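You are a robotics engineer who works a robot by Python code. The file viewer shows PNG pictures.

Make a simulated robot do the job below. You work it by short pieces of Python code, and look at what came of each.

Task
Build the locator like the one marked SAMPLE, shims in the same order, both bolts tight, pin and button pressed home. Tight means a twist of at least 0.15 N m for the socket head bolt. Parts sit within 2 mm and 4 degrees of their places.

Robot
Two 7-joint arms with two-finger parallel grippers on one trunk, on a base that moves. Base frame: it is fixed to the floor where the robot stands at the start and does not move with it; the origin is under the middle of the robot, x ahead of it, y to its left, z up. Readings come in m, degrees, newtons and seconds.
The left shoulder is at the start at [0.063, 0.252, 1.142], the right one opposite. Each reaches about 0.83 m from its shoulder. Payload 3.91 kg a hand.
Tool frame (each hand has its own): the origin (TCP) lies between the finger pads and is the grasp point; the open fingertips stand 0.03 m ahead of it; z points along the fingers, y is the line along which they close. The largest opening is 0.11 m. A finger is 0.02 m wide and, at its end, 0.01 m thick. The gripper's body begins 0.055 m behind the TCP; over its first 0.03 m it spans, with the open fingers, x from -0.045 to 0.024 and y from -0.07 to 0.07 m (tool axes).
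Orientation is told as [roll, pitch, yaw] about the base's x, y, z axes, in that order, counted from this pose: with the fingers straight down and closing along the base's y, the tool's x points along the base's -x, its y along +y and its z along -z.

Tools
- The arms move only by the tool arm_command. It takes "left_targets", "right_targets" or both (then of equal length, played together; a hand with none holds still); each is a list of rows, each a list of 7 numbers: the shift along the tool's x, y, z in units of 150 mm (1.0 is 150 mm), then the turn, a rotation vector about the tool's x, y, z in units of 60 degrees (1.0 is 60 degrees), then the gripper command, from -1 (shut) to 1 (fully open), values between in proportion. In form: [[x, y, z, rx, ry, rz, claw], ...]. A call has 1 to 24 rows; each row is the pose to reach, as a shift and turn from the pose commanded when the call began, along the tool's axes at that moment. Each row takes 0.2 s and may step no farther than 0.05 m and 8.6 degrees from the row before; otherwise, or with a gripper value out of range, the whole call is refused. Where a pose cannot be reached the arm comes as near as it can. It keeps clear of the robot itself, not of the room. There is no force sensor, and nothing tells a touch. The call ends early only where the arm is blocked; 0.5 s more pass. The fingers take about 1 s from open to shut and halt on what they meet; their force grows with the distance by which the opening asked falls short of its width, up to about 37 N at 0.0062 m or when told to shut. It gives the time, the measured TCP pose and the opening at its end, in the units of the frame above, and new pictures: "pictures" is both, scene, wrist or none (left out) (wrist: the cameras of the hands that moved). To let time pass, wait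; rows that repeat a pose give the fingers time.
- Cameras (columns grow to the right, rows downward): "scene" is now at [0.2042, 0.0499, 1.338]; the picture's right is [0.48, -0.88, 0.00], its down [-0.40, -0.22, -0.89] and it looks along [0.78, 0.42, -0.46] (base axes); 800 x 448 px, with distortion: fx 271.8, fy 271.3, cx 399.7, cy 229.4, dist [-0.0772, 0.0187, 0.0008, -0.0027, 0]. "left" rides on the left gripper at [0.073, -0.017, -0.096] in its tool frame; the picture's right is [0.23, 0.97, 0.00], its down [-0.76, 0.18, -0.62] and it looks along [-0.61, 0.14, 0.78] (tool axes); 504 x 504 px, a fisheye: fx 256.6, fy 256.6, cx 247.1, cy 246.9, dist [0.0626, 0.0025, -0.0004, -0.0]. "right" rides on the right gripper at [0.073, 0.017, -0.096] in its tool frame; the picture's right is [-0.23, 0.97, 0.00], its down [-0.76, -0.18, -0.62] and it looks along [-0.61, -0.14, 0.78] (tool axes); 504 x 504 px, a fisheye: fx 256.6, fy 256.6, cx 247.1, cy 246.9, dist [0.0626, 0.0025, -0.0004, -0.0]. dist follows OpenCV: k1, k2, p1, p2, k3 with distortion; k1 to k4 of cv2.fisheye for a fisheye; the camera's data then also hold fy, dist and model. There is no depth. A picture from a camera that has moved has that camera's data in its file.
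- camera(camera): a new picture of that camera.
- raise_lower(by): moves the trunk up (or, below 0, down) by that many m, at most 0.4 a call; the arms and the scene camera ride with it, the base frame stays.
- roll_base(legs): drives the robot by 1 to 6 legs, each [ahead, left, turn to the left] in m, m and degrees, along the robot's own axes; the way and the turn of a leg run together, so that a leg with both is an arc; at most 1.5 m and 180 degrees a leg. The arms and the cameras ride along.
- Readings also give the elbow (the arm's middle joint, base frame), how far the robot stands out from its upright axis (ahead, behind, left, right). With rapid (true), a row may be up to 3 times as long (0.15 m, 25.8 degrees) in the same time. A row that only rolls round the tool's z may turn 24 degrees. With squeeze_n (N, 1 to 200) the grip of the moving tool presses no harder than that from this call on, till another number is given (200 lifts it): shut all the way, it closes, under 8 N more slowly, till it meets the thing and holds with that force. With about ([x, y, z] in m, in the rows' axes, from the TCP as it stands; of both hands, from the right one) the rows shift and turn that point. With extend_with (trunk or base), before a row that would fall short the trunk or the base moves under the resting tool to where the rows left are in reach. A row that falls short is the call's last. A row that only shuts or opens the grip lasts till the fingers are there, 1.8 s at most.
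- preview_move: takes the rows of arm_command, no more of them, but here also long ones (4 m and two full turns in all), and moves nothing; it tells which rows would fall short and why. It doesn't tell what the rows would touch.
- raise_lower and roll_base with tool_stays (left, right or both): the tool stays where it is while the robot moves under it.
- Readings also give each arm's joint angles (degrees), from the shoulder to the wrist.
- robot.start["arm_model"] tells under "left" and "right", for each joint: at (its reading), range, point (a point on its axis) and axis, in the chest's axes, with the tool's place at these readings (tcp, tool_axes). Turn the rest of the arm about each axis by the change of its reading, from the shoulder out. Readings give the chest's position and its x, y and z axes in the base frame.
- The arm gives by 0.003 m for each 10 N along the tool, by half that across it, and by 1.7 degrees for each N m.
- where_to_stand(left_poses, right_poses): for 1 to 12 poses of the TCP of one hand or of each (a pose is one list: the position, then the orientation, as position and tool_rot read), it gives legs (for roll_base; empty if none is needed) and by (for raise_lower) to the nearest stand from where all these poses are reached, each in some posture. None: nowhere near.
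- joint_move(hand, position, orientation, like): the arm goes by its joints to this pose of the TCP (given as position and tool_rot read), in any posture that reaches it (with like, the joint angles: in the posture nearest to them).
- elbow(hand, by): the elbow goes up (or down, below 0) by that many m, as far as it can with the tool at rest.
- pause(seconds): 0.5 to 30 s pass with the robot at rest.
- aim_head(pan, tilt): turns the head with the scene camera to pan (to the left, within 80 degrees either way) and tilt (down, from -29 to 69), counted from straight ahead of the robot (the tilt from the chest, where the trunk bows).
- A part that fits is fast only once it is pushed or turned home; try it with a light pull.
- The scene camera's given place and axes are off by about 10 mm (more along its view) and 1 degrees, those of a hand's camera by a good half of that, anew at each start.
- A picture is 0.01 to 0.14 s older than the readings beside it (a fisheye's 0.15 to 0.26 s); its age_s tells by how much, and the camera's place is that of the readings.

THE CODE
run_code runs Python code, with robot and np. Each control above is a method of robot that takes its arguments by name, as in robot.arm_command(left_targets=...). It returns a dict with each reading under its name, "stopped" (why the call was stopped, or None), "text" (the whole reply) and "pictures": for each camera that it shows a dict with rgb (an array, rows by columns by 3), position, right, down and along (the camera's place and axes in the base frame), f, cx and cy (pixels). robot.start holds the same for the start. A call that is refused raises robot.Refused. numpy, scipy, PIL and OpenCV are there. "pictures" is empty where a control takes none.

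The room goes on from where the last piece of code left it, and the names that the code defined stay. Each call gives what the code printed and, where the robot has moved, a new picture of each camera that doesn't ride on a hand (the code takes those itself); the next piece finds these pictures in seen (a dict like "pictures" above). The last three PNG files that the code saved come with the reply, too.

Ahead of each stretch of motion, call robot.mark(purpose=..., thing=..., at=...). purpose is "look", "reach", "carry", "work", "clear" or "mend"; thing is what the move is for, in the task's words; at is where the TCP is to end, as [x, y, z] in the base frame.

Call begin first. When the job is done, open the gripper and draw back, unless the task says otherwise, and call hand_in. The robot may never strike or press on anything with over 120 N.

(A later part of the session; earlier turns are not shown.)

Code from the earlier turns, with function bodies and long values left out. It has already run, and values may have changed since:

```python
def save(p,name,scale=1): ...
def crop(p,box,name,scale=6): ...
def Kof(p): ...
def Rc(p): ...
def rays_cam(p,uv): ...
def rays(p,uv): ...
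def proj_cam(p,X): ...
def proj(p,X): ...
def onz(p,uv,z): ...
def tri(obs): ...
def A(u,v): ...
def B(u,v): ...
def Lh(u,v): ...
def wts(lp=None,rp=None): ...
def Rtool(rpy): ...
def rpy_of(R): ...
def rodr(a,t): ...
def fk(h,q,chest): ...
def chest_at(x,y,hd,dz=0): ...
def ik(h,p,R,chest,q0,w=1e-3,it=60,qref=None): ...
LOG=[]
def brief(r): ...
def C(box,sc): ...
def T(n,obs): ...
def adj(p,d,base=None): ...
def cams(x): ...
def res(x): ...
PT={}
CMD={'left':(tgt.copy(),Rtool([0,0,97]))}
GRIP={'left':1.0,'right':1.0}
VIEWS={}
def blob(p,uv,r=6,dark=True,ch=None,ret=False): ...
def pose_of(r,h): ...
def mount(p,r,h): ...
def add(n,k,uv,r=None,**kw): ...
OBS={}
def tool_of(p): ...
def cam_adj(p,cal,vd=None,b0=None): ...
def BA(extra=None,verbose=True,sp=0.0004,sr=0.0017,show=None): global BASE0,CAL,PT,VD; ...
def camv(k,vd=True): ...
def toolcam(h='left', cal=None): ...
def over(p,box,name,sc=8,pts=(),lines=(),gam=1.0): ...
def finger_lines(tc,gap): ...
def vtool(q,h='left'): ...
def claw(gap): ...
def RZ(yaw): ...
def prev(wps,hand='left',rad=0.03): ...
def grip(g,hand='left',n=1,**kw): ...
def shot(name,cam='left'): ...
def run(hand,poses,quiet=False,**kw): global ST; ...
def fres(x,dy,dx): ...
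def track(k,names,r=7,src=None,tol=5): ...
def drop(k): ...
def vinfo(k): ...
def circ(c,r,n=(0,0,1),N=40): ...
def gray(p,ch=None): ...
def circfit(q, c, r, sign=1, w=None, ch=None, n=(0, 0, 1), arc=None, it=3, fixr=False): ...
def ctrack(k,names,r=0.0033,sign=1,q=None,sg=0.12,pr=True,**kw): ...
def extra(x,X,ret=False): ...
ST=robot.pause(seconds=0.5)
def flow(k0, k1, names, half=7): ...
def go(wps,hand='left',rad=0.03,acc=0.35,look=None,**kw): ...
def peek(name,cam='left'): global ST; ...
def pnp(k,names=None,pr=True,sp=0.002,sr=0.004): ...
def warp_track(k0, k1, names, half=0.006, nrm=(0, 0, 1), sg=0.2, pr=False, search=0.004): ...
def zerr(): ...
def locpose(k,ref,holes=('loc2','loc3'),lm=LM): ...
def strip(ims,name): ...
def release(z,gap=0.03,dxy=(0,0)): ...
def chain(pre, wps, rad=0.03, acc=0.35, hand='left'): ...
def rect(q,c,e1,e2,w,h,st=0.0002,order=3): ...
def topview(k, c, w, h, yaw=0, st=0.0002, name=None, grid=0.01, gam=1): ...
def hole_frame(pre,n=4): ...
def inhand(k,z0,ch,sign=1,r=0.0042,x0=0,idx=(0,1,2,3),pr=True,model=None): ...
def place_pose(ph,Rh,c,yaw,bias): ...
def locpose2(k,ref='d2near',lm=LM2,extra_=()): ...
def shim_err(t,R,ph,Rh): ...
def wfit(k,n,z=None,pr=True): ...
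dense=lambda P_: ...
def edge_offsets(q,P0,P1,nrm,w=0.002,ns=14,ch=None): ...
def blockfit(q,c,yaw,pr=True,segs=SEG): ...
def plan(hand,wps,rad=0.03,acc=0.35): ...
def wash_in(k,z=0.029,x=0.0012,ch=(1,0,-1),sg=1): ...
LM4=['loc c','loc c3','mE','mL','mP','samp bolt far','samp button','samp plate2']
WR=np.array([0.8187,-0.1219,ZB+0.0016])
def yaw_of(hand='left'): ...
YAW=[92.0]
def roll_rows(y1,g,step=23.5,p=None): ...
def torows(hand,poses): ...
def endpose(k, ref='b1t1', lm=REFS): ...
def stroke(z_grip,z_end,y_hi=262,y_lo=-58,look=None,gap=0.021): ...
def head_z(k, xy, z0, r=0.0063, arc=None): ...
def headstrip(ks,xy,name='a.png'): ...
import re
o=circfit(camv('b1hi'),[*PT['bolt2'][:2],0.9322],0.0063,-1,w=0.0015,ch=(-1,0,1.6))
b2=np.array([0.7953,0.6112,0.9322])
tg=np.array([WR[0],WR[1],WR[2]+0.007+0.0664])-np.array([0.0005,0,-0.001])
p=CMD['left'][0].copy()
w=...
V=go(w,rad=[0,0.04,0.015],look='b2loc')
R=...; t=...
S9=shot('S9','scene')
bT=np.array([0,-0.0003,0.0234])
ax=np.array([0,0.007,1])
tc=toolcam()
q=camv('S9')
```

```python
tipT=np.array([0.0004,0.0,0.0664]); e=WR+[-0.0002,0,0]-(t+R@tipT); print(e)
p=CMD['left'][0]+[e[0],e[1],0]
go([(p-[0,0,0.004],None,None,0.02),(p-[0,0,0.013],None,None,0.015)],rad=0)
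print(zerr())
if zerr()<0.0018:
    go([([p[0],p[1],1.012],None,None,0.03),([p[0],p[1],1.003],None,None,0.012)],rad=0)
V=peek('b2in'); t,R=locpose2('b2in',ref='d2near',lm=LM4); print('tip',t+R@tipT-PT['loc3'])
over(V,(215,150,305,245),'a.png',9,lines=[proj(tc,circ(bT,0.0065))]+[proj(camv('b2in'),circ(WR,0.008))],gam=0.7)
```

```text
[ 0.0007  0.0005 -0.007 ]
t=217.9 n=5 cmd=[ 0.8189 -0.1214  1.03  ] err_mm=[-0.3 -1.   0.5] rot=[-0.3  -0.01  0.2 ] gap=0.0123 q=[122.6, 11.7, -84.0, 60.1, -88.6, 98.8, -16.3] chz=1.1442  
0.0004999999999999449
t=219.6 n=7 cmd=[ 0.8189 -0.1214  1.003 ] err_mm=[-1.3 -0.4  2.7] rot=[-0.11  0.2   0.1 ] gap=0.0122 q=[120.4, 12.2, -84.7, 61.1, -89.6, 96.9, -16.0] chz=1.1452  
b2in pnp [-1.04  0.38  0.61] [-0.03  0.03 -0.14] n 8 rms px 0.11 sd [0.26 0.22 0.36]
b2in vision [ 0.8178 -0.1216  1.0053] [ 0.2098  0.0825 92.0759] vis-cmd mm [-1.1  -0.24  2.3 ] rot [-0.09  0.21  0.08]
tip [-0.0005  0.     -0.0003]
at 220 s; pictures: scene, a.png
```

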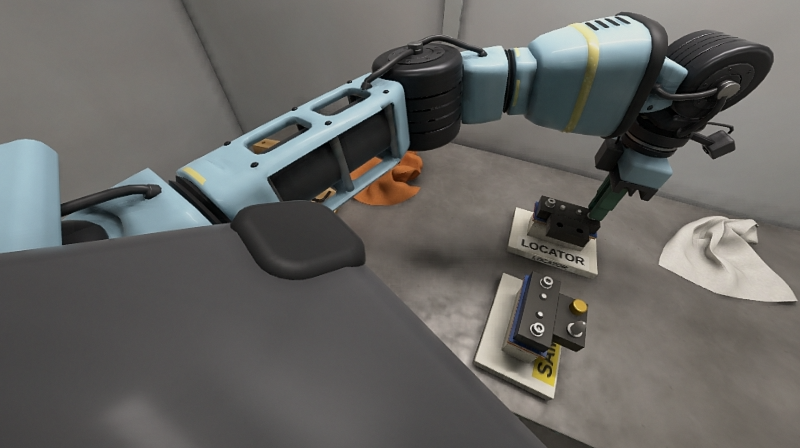

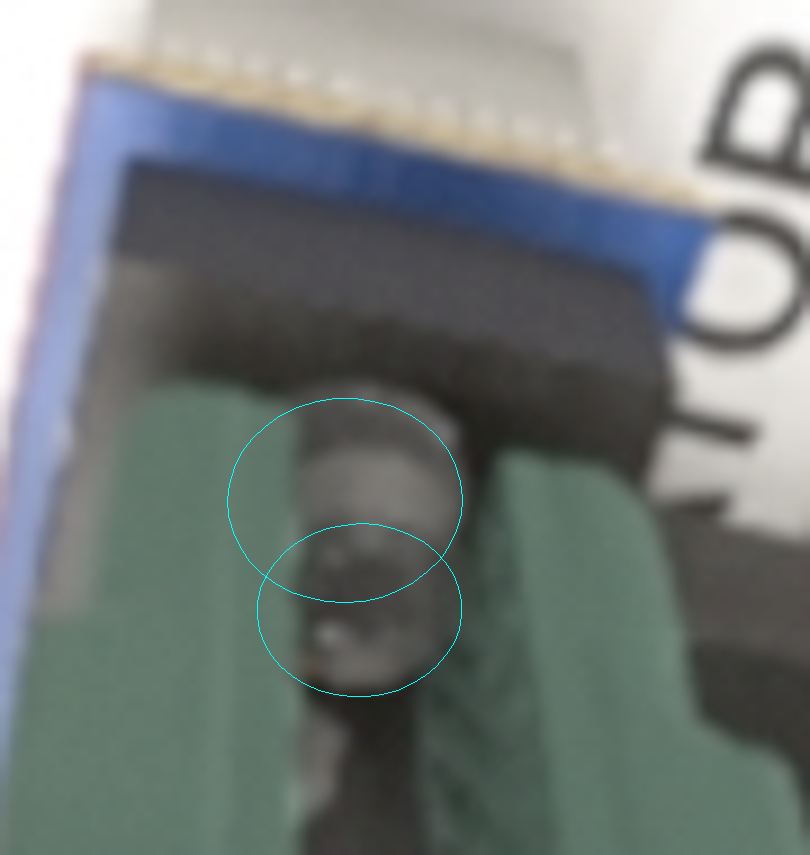

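```python
robot.mark(purpose='work',thing='second bolt',at=[float(v) for v in CMD['left'][0]])
YAW[0]=92
run('left',roll_rows(-55,-1))
V=peek('b2t1'); save(V,'b.png',1.6)
k='b2t1'
PT['B1']=np.array([0.8159,-0.0506,0.9766])
warp_track('b1t5o',k,['O1','loc c2','mE','samp plate2','Hpin','Hbut'],half=0.008,pr=True)
warp_track('d1loc2',k,['loc c','loc c1','O2'],pr=True)
pnp(k); vinfo(k)
headstrip(('b2t1',),(0.8182,-0.1221))
```

```text
t=222.2 n=8 cmd=[ 0.8189 -0.1214  1.003 ] err_mm=[-0.8 -1.2  3.2] rot=[ 0.   0.  -0.2] gap=0.0122 q=[120.2, 12.1, -84.3, 61.3, -90.3, 97.1, -163.1] chz=1.1451  
miss O1 0.24
loc c2 [-0.43 -0.2   0.  ] 0.97
mE [0.95 0.28 0.  ] 0.94
miss samp plate2 0.78
miss Hpin 0.01
miss Hbut 0.21
loc c [0.59 0.19 0.  ] 0.99
loc c1 [ 1.67 -1.14  0.  ] 0.81
miss O2 0.52
b2t1 pnp [-0.83 -0.77  0.85] [ 0.38 -0.08  0.02] n 4 rms px 0.6 sd [0.35 0.53 0.33]
b2t1 vision [ 0.8177 -0.1233  1.0049] [  0.3695   0.1255 -55.3052] vis-cmd mm [-1.17 -1.94  1.85] rot [ 0.31 -0.23 -0.31]
at 223 s; pictures: scene, b.png, a.png
```

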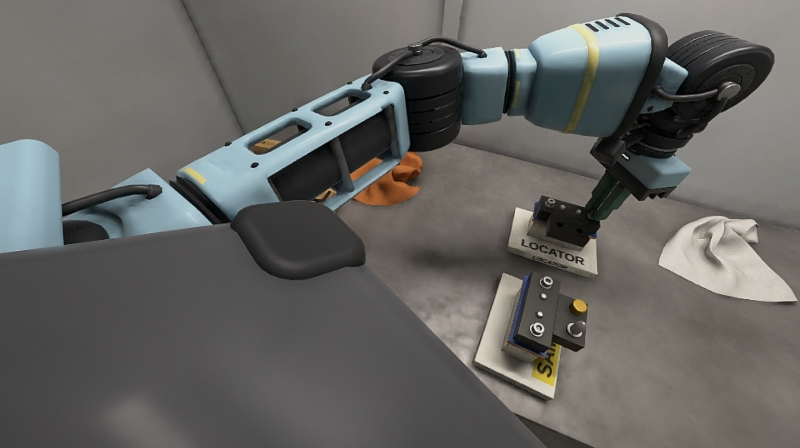

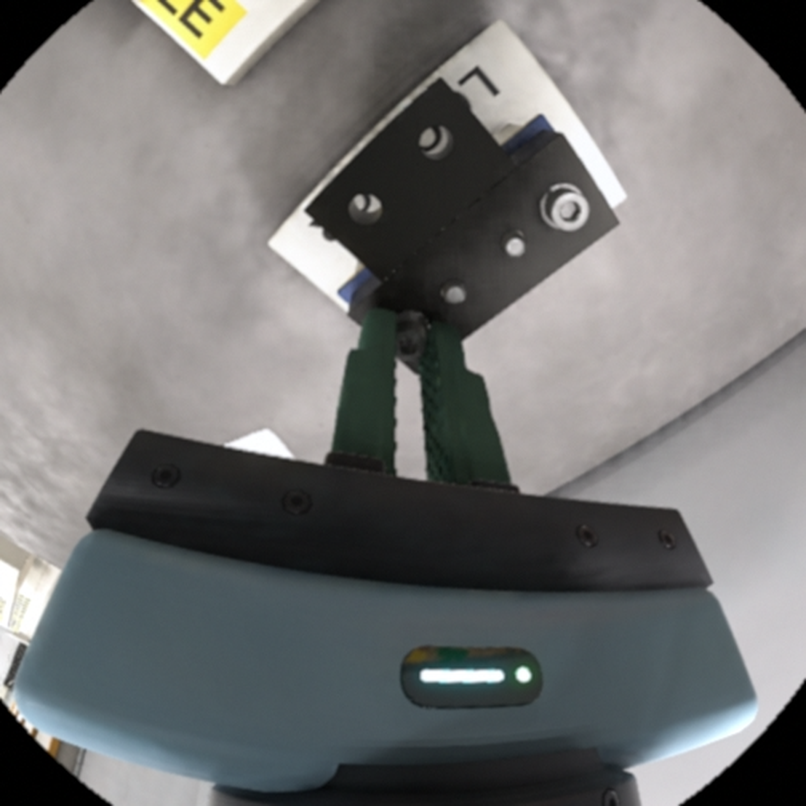

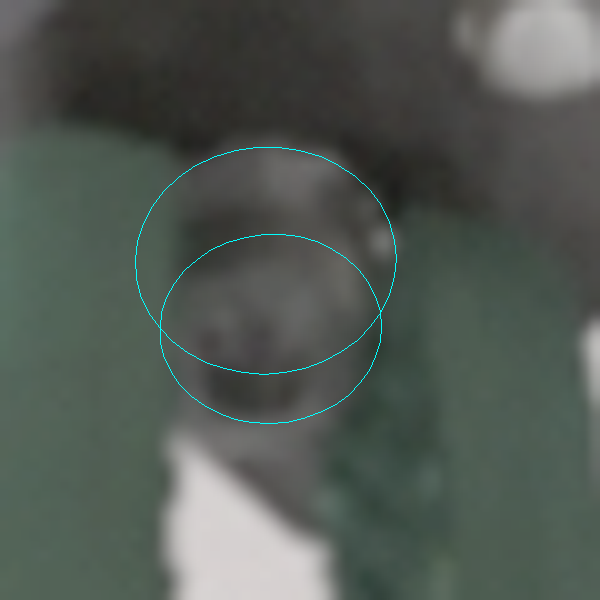

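```python
print(CMD, GRIP, YAW)
print(brief(ST))
```

```text
{'left': (array([ 0.8189, -0.1214,  1.003 ]), array([[-0.5736,  0.8192,  0.    ],
       [ 0.8192,  0.5736,  0.    ],
       [ 0.    ,  0.    , -1.    ]]))} {'left': -1, 'right': 1.0} [-55]
time 222.7 | stopped None | left_position [0.8181, -0.1226, 1.0062] | left_tool_rot [0.0, -0.1, -55.2] | left_finger_gap 0.0122 | left_joint angles [120.2, 12.1, -84.3, 61.3, -90.3, 97.1, -163.1] | right_position [0.3745, -0.4081, 1.216] | right_tool_rot [0.1, -0.1, -22.6] | robot x, y, heading [0.2235, 0.0406, -22.7] | chest position [0.2611, 0.0224, 1.1451] | 
None
at 223 s; pictures: none, as the robot has not moved
```

```python
robot.mark(purpose='work',thing='second socket head bolt',at=[0.8189,-0.1214,1.003])
stroke(1.0046,1.0028,y_hi=264,y_lo=-55,look='b2t2')
print(zerr())
headstrip(('b2t1','b2t2'),(0.8182,-0.1221))
```

```text
t=227.1 n=18 cmd=[ 0.8189 -0.1214  1.0046] err_mm=[-1.6  0.4 -0.4] rot=[ 0.2  -0.02  0.1 ] gap=0.0116 q=[121.7, 12.2, -87.3, 61.3, -87.8, 95.8, 156.1] chz=1.1423  
t=230.7 n=16 cmd=[ 0.8189 -0.1214  1.0028] err_mm=[-0.6 -0.6  1.1] rot=[0.19 0.25 0.1 ] gap=0.0116 q=[120.2, 12.0, -84.5, 61.1, -90.0, 97.2, -163.0] chz=1.1423  
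0.001100000000000101
at 231 s; pictures: scene, a.png
```

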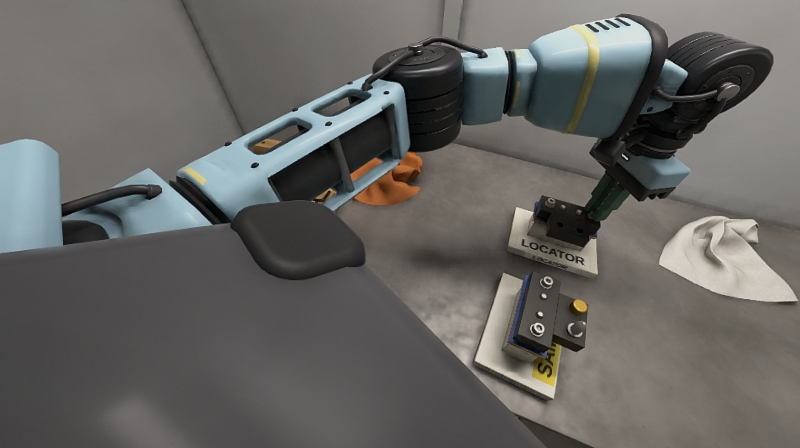

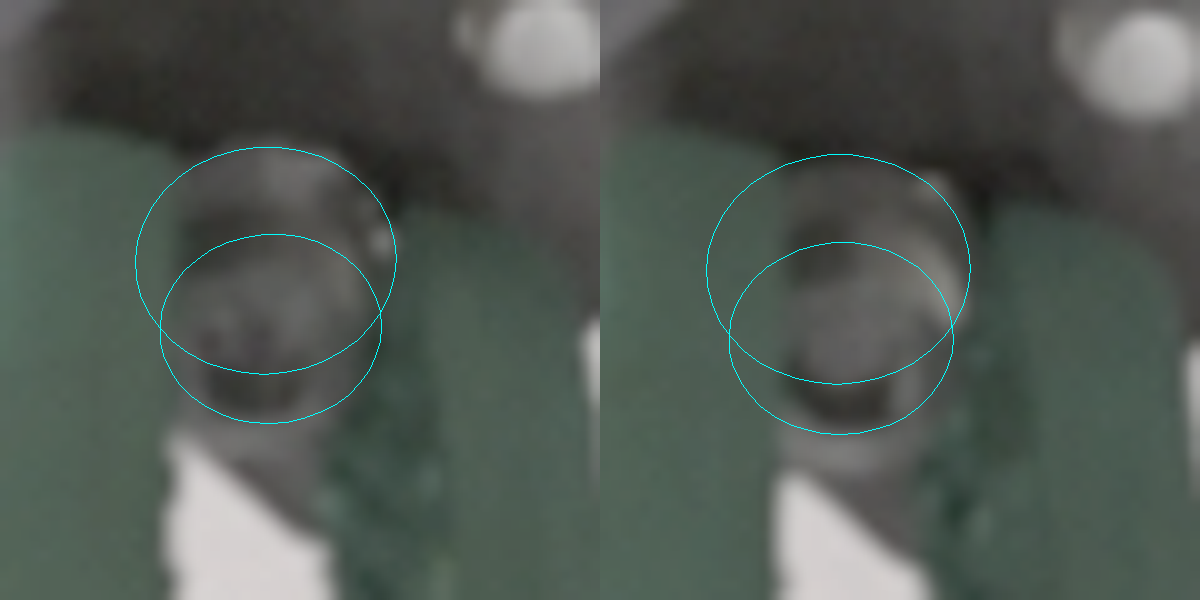

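```python
print([n for n in OBS if 'b2t1' in OBS[n]])
lmk=[n for n in OBS if 'b2t1' in OBS[n]]
print(vinfo('b2t1'))
print(endpose('b2t2','b2t1',lmk))
strip([over(VIEWS[k],(150,100,380,330),None,4,gam=0.6,lines=[proj(camv(k),circ([0.8182,-0.1221,z],r)) for z,r in ((0.9686,0.008),(0.9766,0.0065))]) for k in ('b2t1','b2t2')],'b.png')
headstrip(('b2t1','b2t2'),(0.8182,-0.1221))
```

```text
['loc c', 'loc c2', 'loc c1', 'mE']
b2t1 vision [ 0.8177 -0.1233  1.0049] [  0.3695   0.1255 -55.3052] vis-cmd mm [-1.17 -1.94  1.85] rot [ 0.31 -0.23 -0.31]
(array([ 0.8177, -0.1233,  1.0049]), array([[-0.5692,  0.8222,  0.0041],
       [ 0.8222,  0.5692,  0.0055],
       [ 0.0022,  0.0064, -1.    ]]))
b2t2 pnp [-2.   -0.32  0.65] [ 0.21 -0.09 -0.1 ] n 4 rms px 0.1 sd [0.33 0.42 0.3 ]
b2t2 vision [ 0.8174 -0.1226  1.0036] [  0.1501   0.3471 -55.1658] vis-cmd mm [-1.44 -1.15  0.85] rot [ 0.37  0.08 -0.17]
(array([ 0.8174, -0.1226,  1.0036]), array([[-0.5712,  0.8208, -0.0013],
       [ 0.8208,  0.5712,  0.0065],
       [ 0.0061,  0.0026, -1.    ]]))
at 231 s; pictures: b.png, a.png
```

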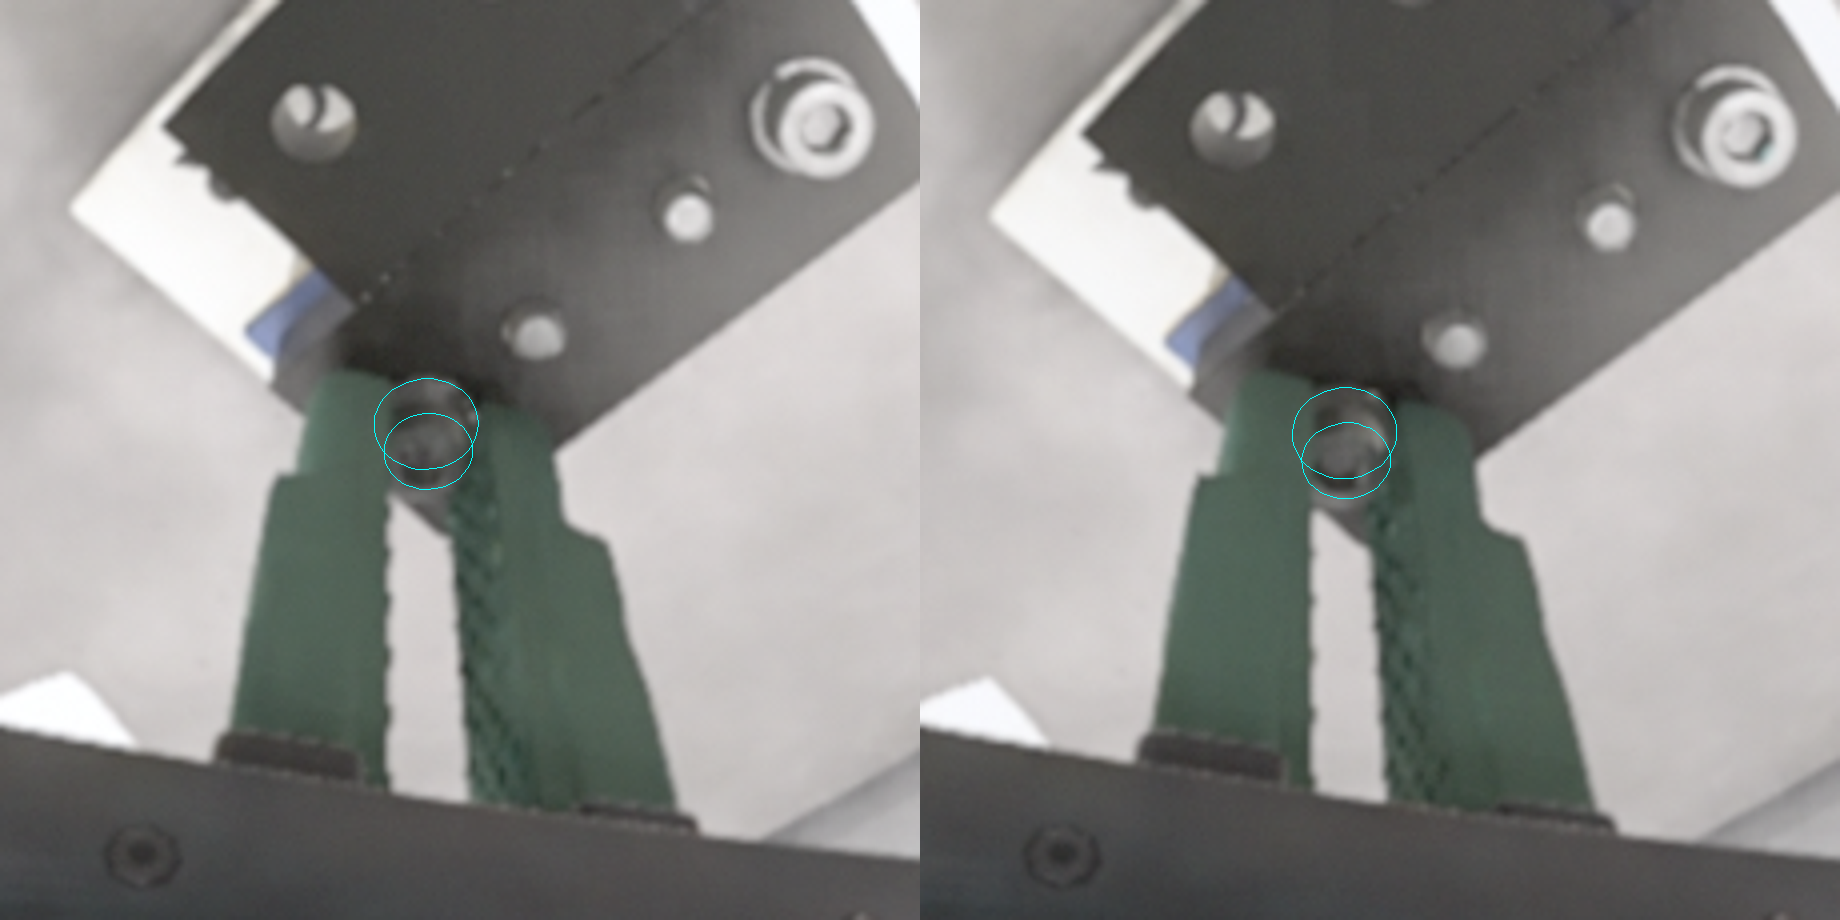

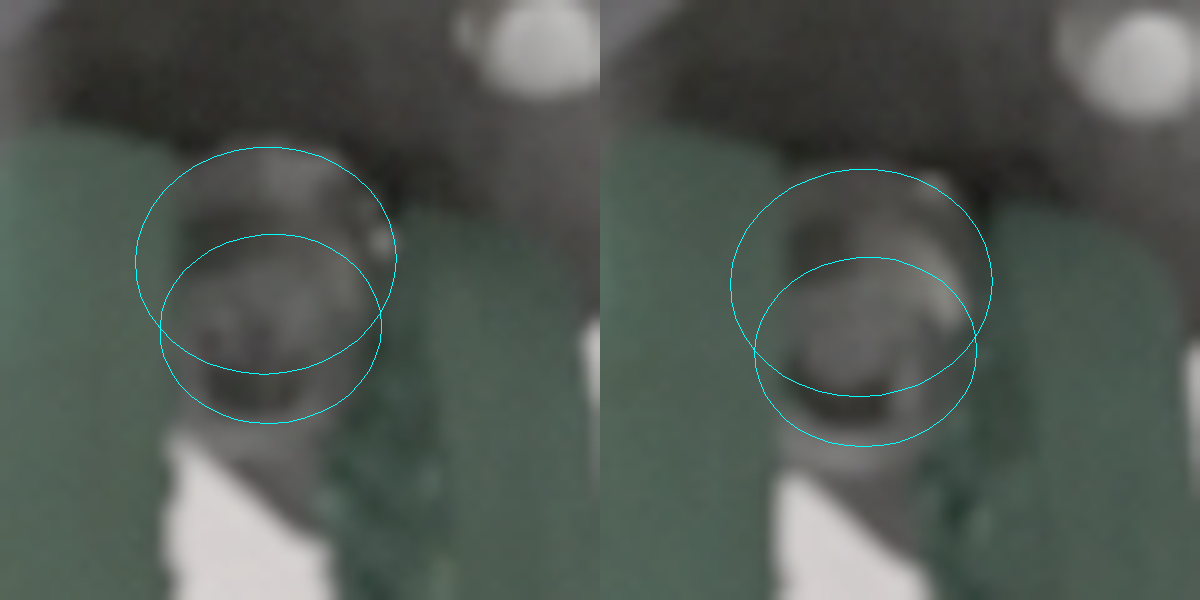

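```python
stroke(1.004,1.0028,y_hi=264,y_lo=-55,look='b2t3')
print(zerr())
endpose('b2t3','b2t1',lmk)
headstrip(('b2t1','b2t2','b2t3'),(0.8182,-0.1221))
```

```text
t=235.7 n=18 cmd=[ 0.8189 -0.1214  1.004 ] err_mm=[-0.7  0.1  0.8] rot=[ 0.2  -0.02 -0.  ] gap=0.0117 q=[122.1, 12.2, -87.6, 61.3, -87.4, 95.6, 156.0] chz=1.1426  
t=239.3 n=16 cmd=[ 0.8189 -0.1214  1.0028] err_mm=[-0.7 -0.5  1.5] rot=[0.05 0.28 0.  ] gap=0.0116 q=[120.4, 12.0, -84.5, 60.9, -89.9, 97.2, -163.4] chz=1.1426  
0.0015000000000000568
b2t3 pnp [-1.78  0.1  -0.67] [ 0.15 -0.02 -0.1 ] n 4 rms px 0.18 sd [0.33 0.41 0.3 ]
b2t3 vision [ 0.8179 -0.1228  1.0028] [ -0.0331   0.4065 -55.3191] vis-cmd mm [-0.95 -1.38  0.02] rot [ 0.31  0.26 -0.32]
at 240 s; pictures: scene, a.png
```

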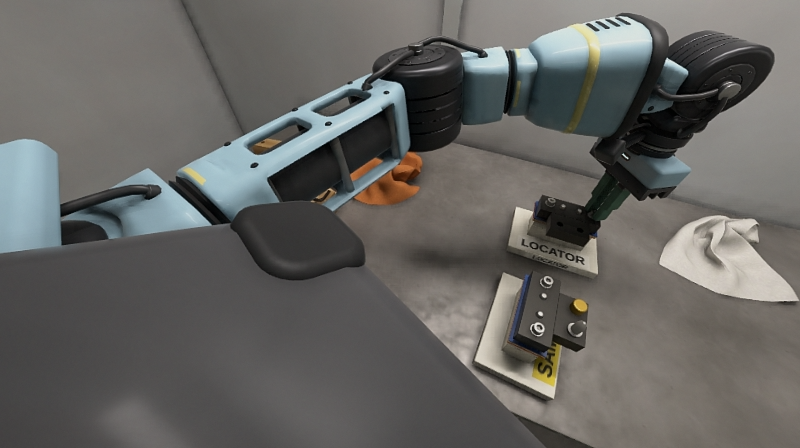

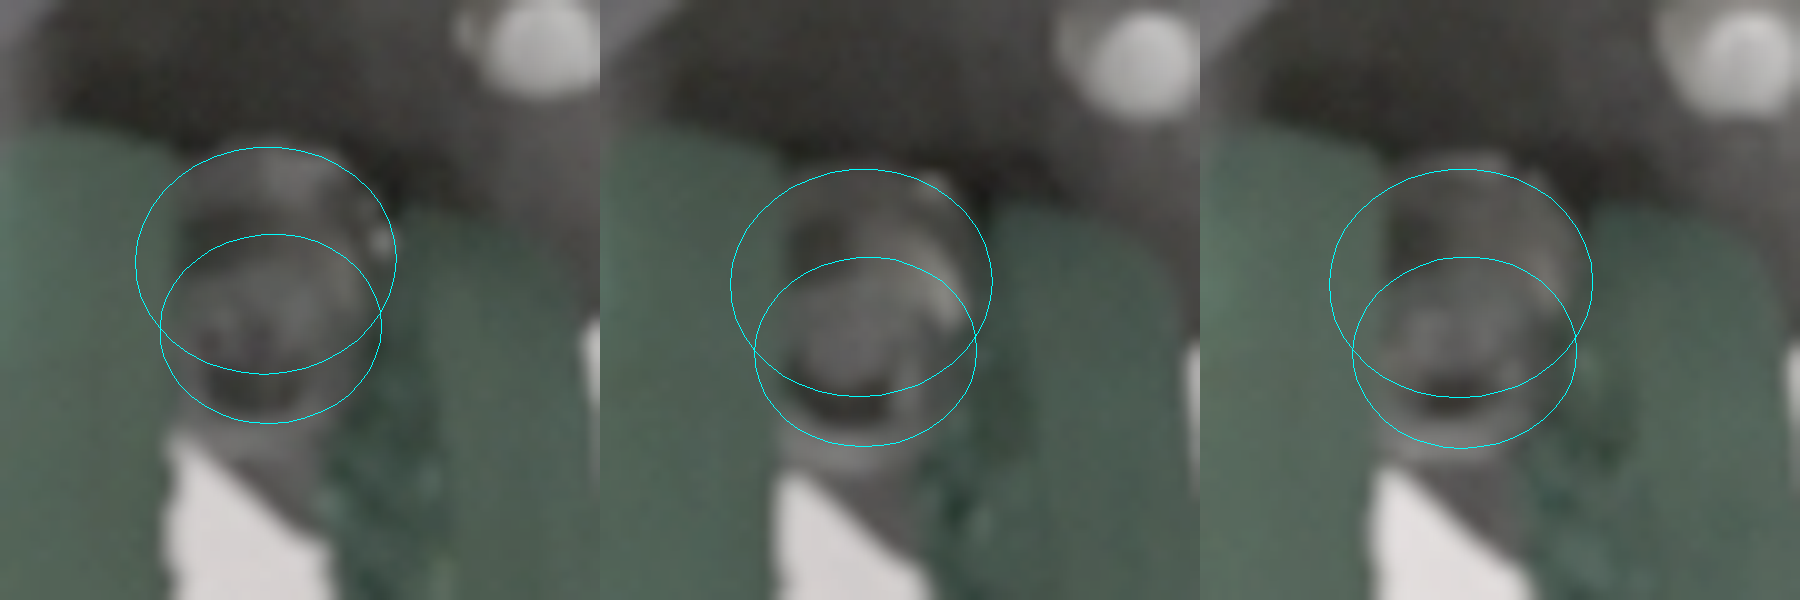

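```python
stroke(1.0035,1.0023,y_hi=264,y_lo=-55,look='b2t4')
print(zerr(), ST['left_joint angles'])
endpose('b2t4','b2t1',lmk)
headstrip(('b2t2','b2t3','b2t4'),(0.8182,-0.1221))
```

```text
t=244.2 n=18 cmd=[ 0.8189 -0.1214  1.0035] err_mm=[-0.7 -0.7 -0.1] rot=[0.01 0.1  0.2 ] gap=0.0123 q=[121.9, 12.4, -87.6, 61.5, -87.4, 95.3, 156.2] chz=1.1432  
t=247.9 n=16 cmd=[ 0.8189 -0.1214  1.0023] err_mm=[-1.9  0.5  0.1] rot=[-0.01  0.36 -0.5 ] gap=0.0123 q=[120.2, 12.3, -84.5, 61.3, -89.9, 97.0, -163.6] chz=1.1432  
9.999999999998899e-05 [120.2, 12.2, -84.5, 61.3, -89.8, 97.0, -163.7]
b2t4 pnp [-1.24 -0.13 -0.39] [ 0.22  0.2  -0.09] n 4 rms px 0.17 sd [0.35 0.42 0.32]
b2t4 vision [ 0.8183 -0.122   1.0015] [ -0.3457   0.3868 -55.7186] vis-cmd mm [-0.6  -0.65 -0.79] rot [ 0.12  0.5  -0.72]
at 248 s; pictures: scene, a.png
```

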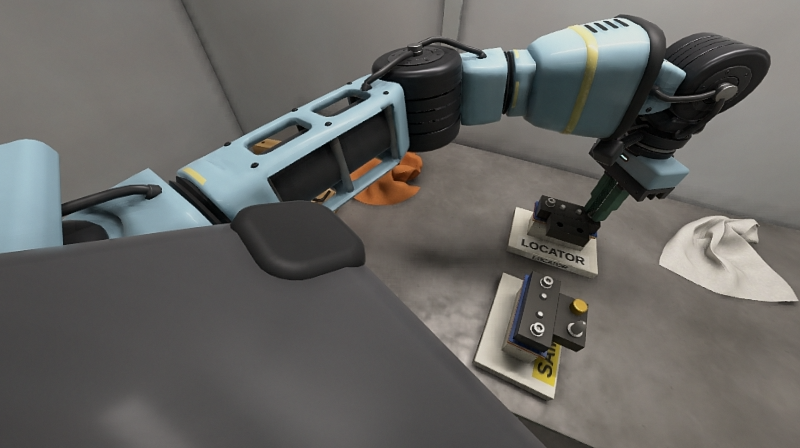

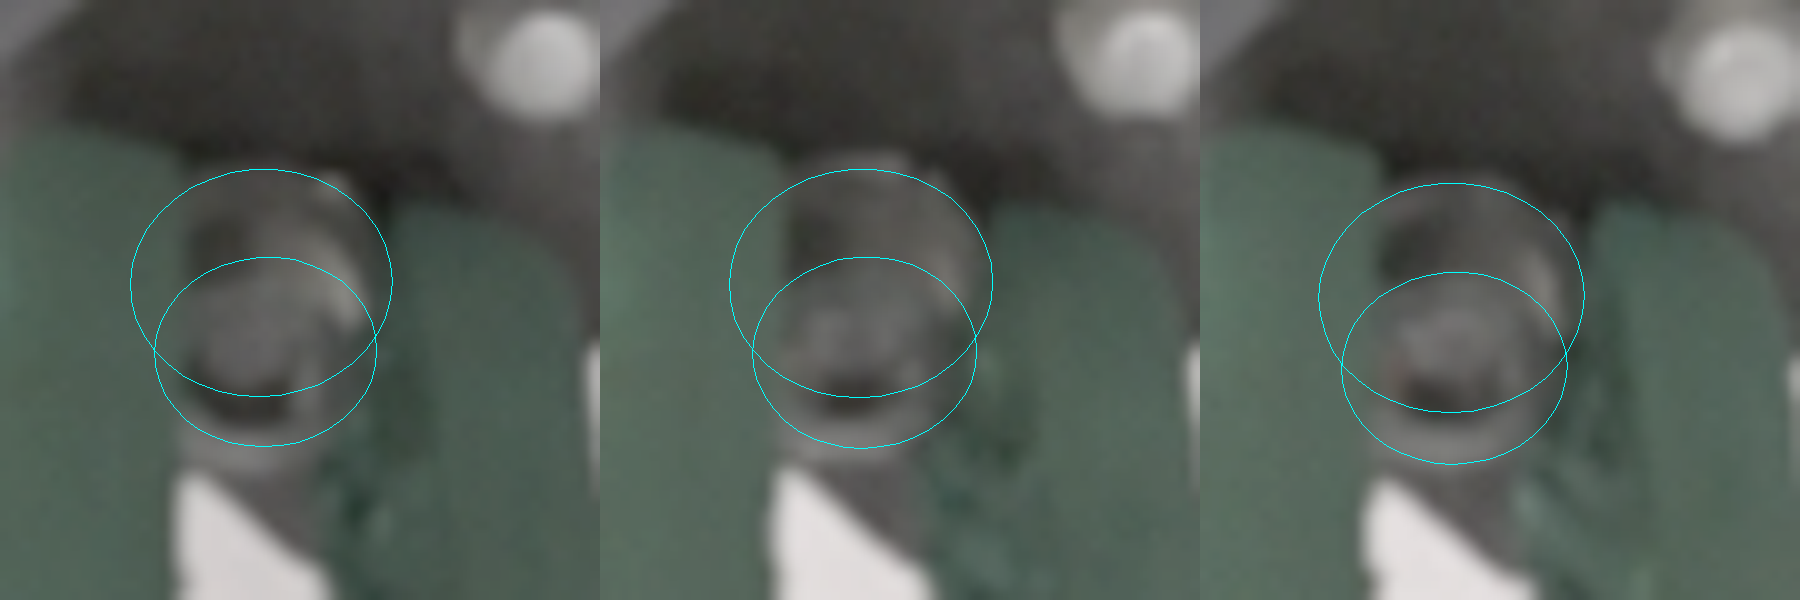

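```python
print([k for k in VIEWS if k.startswith('b1') or k.startswith('b2')])
for h,c,t in LOG[-32:]:
    import re
    m=re.search(r'left_joint angles[^\[]*\[([^\]]*)\]',t); tt=re.search(r'time[^\d]*([\d.]+)',t)
    print(tt.group(1) if tt else None, c[0], round(float(np.degrees(np.arctan2(-c[1][0,1],c[1][1,1]))),1), m.group(1) if m else None)
ks=[k for k in VIEWS if k.startswith('b1t')]
headstrip(ks[-3:],(0.8159,-0.0506))
```

```text
['b1hi', 'b1g', 'b1loc', 'b1in', 'b1t1', 'b1t2', 'b1t3', 'b1t4', 'b1t5', 'b1t5o', 'b1f0', 'b1f1', 'b1f2', 'b2hi', 'b2loc', 'b2in', 'b2t1', 'b2t2', 'b2t3', 'b2t4']
148.0 [0.7995 0.5666 0.9566] 97.0 104.6, 97.7, -77.3, 79.4, -88.4, 90.4, -78.4
148.6 [0.7995 0.5666 0.9566] 97.0 104.6, 97.7, -77.3, 79.4, -88.4, 90.4, -78.4
154.3 [ 0.8152 -0.0499  1.049 ] 92.0 124.6, 24.8, -83.9, 75.8, -85.7, 100.7, -13.6
156.1 [ 0.815  -0.0504  1.03  ] 92.0 122.9, 25.2, -84.5, 76.9, -86.7, 99.1, -13.2
157.2 [ 0.815  -0.0504  1.011 ] 92.0 121.2, 25.6, -85.1, 77.8, -87.9, 97.3, -12.9
158.2 [ 0.815  -0.0504  1.003 ] 92.0 120.6, 25.7, -85.3, 77.9, -88.2, 96.9, -12.9
160.7 [ 0.815  -0.0504  1.003 ] -58.0 119.9, 25.7, -83.9, 77.9, -88.9, 97.7, -162.7
165.7 [ 0.815  -0.0504  1.0046] -98.0 124.1, 25.9, -89.1, 78.2, -85.1, 94.9, 157.3
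169.4 [ 0.815  -0.0504  1.0028] -58.0 120.8, 25.8, -84.3, 78.3, -88.6, 97.6, -163.0
174.3 [ 0.815  -0.0504  1.004 ] -98.0 122.6, 25.9, -88.3, 77.8, -85.6, 94.9, 156.8
177.9 [ 0.815  -0.0504  1.0028] -58.0 120.7, 25.8, -85.0, 78.0, -88.1, 97.0, -163.1
182.9 [ 0.815  -0.0504  1.0035] -98.0 124.0, 25.8, -89.8, 77.9, -84.7, 94.4, 157.2
186.5 [ 0.815  -0.0504  1.0023] -58.0 120.4, 25.8, -83.9, 78.2, -88.9, 97.8, -162.9
191.4 [ 0.815  -0.0504  1.0035] -98.0 122.7, 25.8, -89.2, 78.1, -85.8, 94.4, 157.2
195.1 [ 0.815  -0.0504  1.0023] -58.0 121.1, 25.8, -85.2, 78.2, -88.1, 97.0, -162.5
196.3 [ 0.815  -0.0504  1.0023] -58.0 121.1, 25.8, -85.2, 78.2, -88.1, 97.0, -162.6
199.9 [ 0.8154 -0.0504  1.0008] 120.0 121.6, 25.8, -86.2, 78.0, -87.4, 96.3, 15.2
202.7 [ 0.8154 -0.0504  1.0008] 92.0 120.7, 25.7, -86.2, 77.7, -87.6, 96.0, -12.6
203.8 [ 0.8154 -0.0504  1.0008] 92.0 120.7, 25.7, -86.2, 77.7, -87.7, 96.0, -12.9
209.1 [0.7942 0.6119 0.9628] 97.0 119.7, 97.7, -87.8, 71.3, -91.8, 94.3, -86.9
210.3 [0.7943 0.6113 0.9569] 97.0 119.1, 97.7, -88.4, 71.3, -91.3, 93.2, -86.9
210.9 [0.7943 0.6113 0.9569] 97.0 119.1, 97.7, -88.4, 71.3, -91.3, 93.2, -86.9
216.1 [ 0.8182 -0.1219  1.043 ] 92.0 123.7, 11.4, -83.6, 59.5, -88.1, 99.9, -16.5
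217.9 [ 0.8189 -0.1214  1.03  ] 92.0 122.6, 11.7, -84.0, 60.1, -88.6, 98.8, -16.3
219.6 [ 0.8189 -0.1214  1.003 ] 92.0 120.4, 12.2, -84.7, 61.1, -89.6, 96.9, -16.0
222.2 [ 0.8189 -0.1214  1.003 ] -55.0 120.2, 12.1, -84.3, 61.3, -90.3, 97.1, -163.1
227.1 [ 0.8189 -0.1214  1.0046] -96.0 121.7, 12.2, -87.3, 61.3, -87.8, 95.8, 156.1
230.7 [ 0.8189 -0.1214  1.0028] -55.0 120.2, 12.0, -84.5, 61.1, -90.0, 97.2, -163.0
235.7 [ 0.8189 -0.1214  1.004 ] -96.0 122.1, 12.2, -87.6, 61.3, -87.4, 95.6, 156.0
239.3 [ 0.8189 -0.1214  1.0028] -55.0 120.4, 12.0, -84.5, 60.9, -89.9, 97.2, -163.4
244.2 [ 0.8189 -0.1214  1.0035] -96.0 121.9, 12.4, -87.6, 61.5, -87.4, 95.3, 156.2
247.9 [ 0.8189 -0.1214  1.0023] -55.0 120.2, 12.3, -84.5, 61.3, -89.9, 97.0, -163.6
at 248 s; pictures: a.png
```

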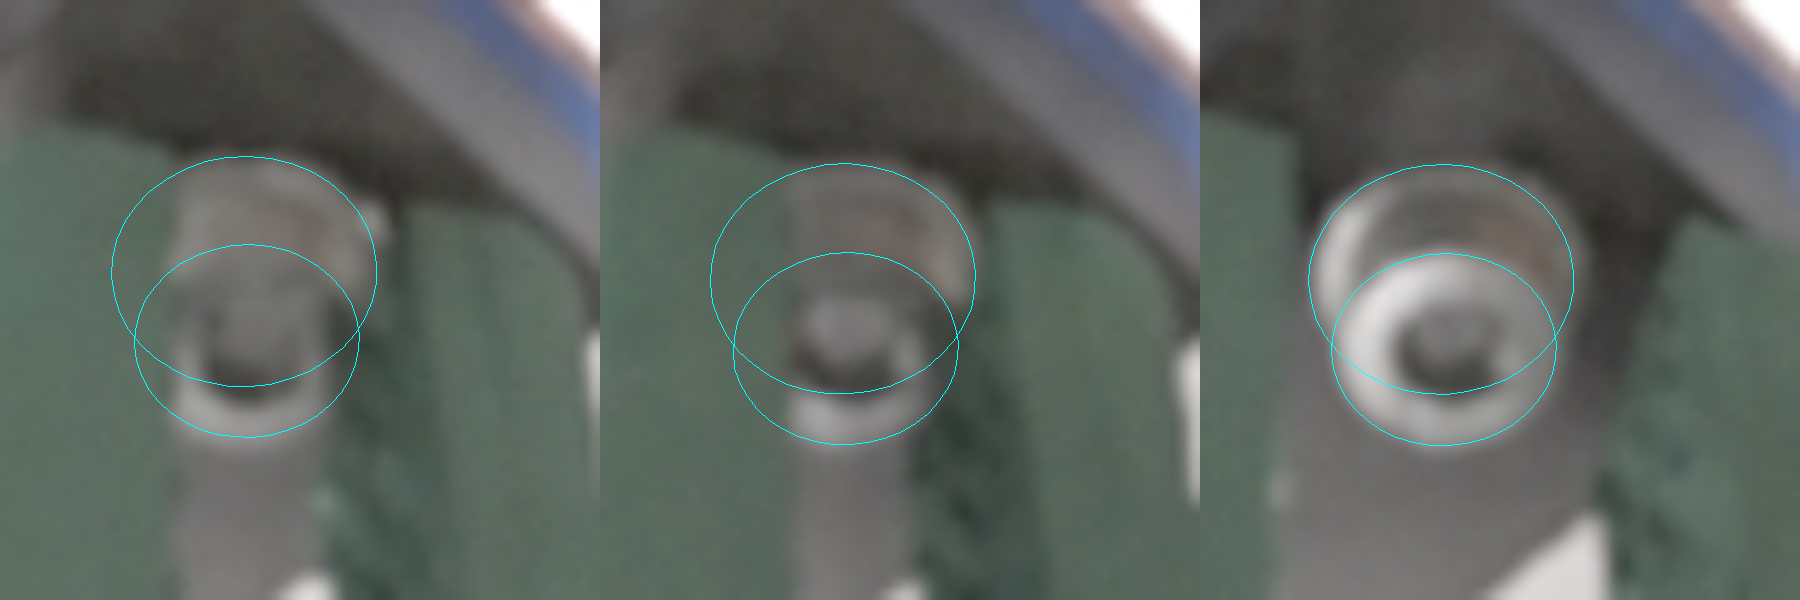

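```python
stroke(1.0035,1.0023,y_hi=264,y_lo=-55,look='b2t5')
print(zerr(), ST['left_joint angles'])
endpose('b2t5','b2t1',lmk)
headstrip(('b2t3','b2t4','b2t5'),(0.8182,-0.1221))
```

```text
t=252.8 n=18 cmd=[ 0.8189 -0.1214  1.0035] err_mm=[-1.2 -1.2 -0.3] rot=[ 0.1  -0.01  0.1 ] gap=0.0105 q=[122.7, 12.4, -88.1, 61.7, -86.8, 95.3, 156.2] chz=1.1405  
t=256.4 n=16 cmd=[ 0.8189 -0.1214  1.0023] err_mm=[-1.5 -1.1 -0.8] rot=[-0.03  0.22  0.2 ] gap=0.0105 q=[120.7, 12.3, -84.5, 61.4, -89.7, 97.2, -162.9] chz=1.1405  
-0.0007999999999999119 [120.7, 12.3, -84.5, 61.4, -89.7, 97.2, -163.0]
b2t5 pnp [-0.91 -0.83  0.63] [ 0.2  -0.07 -0.11] n 4 rms px 0.13 sd [0.33 0.42 0.3 ]
b2t5 vision [ 0.8176 -0.1225  1.0016] [ -0.0382   0.238  -55.158 ] vis-cmd mm [-1.25 -1.05 -0.68] rot [ 0.17  0.17 -0.16]
at 257 s; pictures: scene, a.png
```

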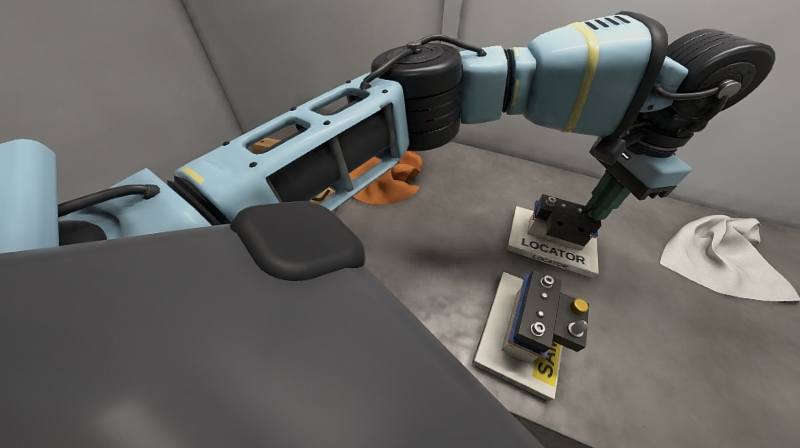

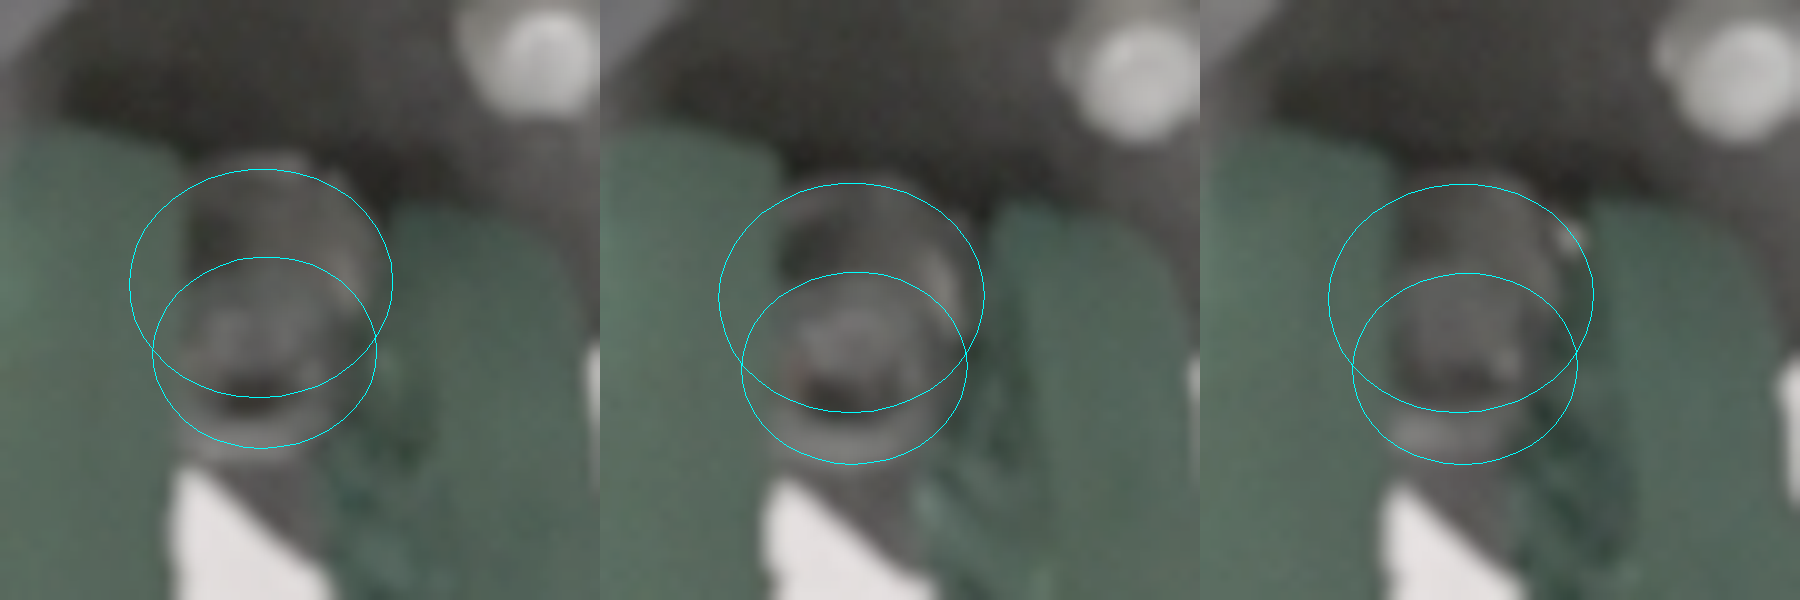

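```python
j0=ST['left_joint angles'][-1]
grip(claw(0.021)); peek('b2t5o'); print(j0, ST['left_joint angles'], ST['left_finger_gap'])
endpose('b2t5o','b2t1',lmk)
strip([over(VIEWS[k],(220,170,300,250),None,10,gam=0.7,lines=[proj(camv(k),circ([*xy,z],r)) for z,r in ((0.9686,0.008),(0.9766,0.0065))]) for k,xy in (('b1t5o',(0.8159,-0.0506)),('b2t5o',(0.8182,-0.1221)))],'a.png')
strip([over(VIEWS[k],(220,170,300,250),None,10,gam=0.7) for k in ('b1t5o','b2t5o')],'b.png')
```

```text
t=257.5 n=1 cmd=[ 0.8189 -0.1214  1.0023] err_mm=[ 0.1 -1.4 -0.4] rot=[ 0.11 -0.16 -0.2 ] gap=0.0215 q=[120.9, 12.1, -84.7, 61.4, -90.0, 97.2, -163.0] chz=1.1405  
-163.0 [120.9, 12.1, -84.7, 61.4, -90.0, 97.2, -162.9] 0.0215
b2t5o pnp [-0.85  0.11 -0.37] [ 0.13 -0.26 -0.09] n 4 rms px 0.13 sd [0.35 0.39 0.3 ]
b2t5o vision [ 0.8188 -0.1229  1.0021] [  0.5114   0.0849 -55.1889] vis-cmd mm [-0.06 -1.54 -0.17] rot [ 0.36 -0.37 -0.19]
at 258 s; pictures: scene, a.png, b.png
```

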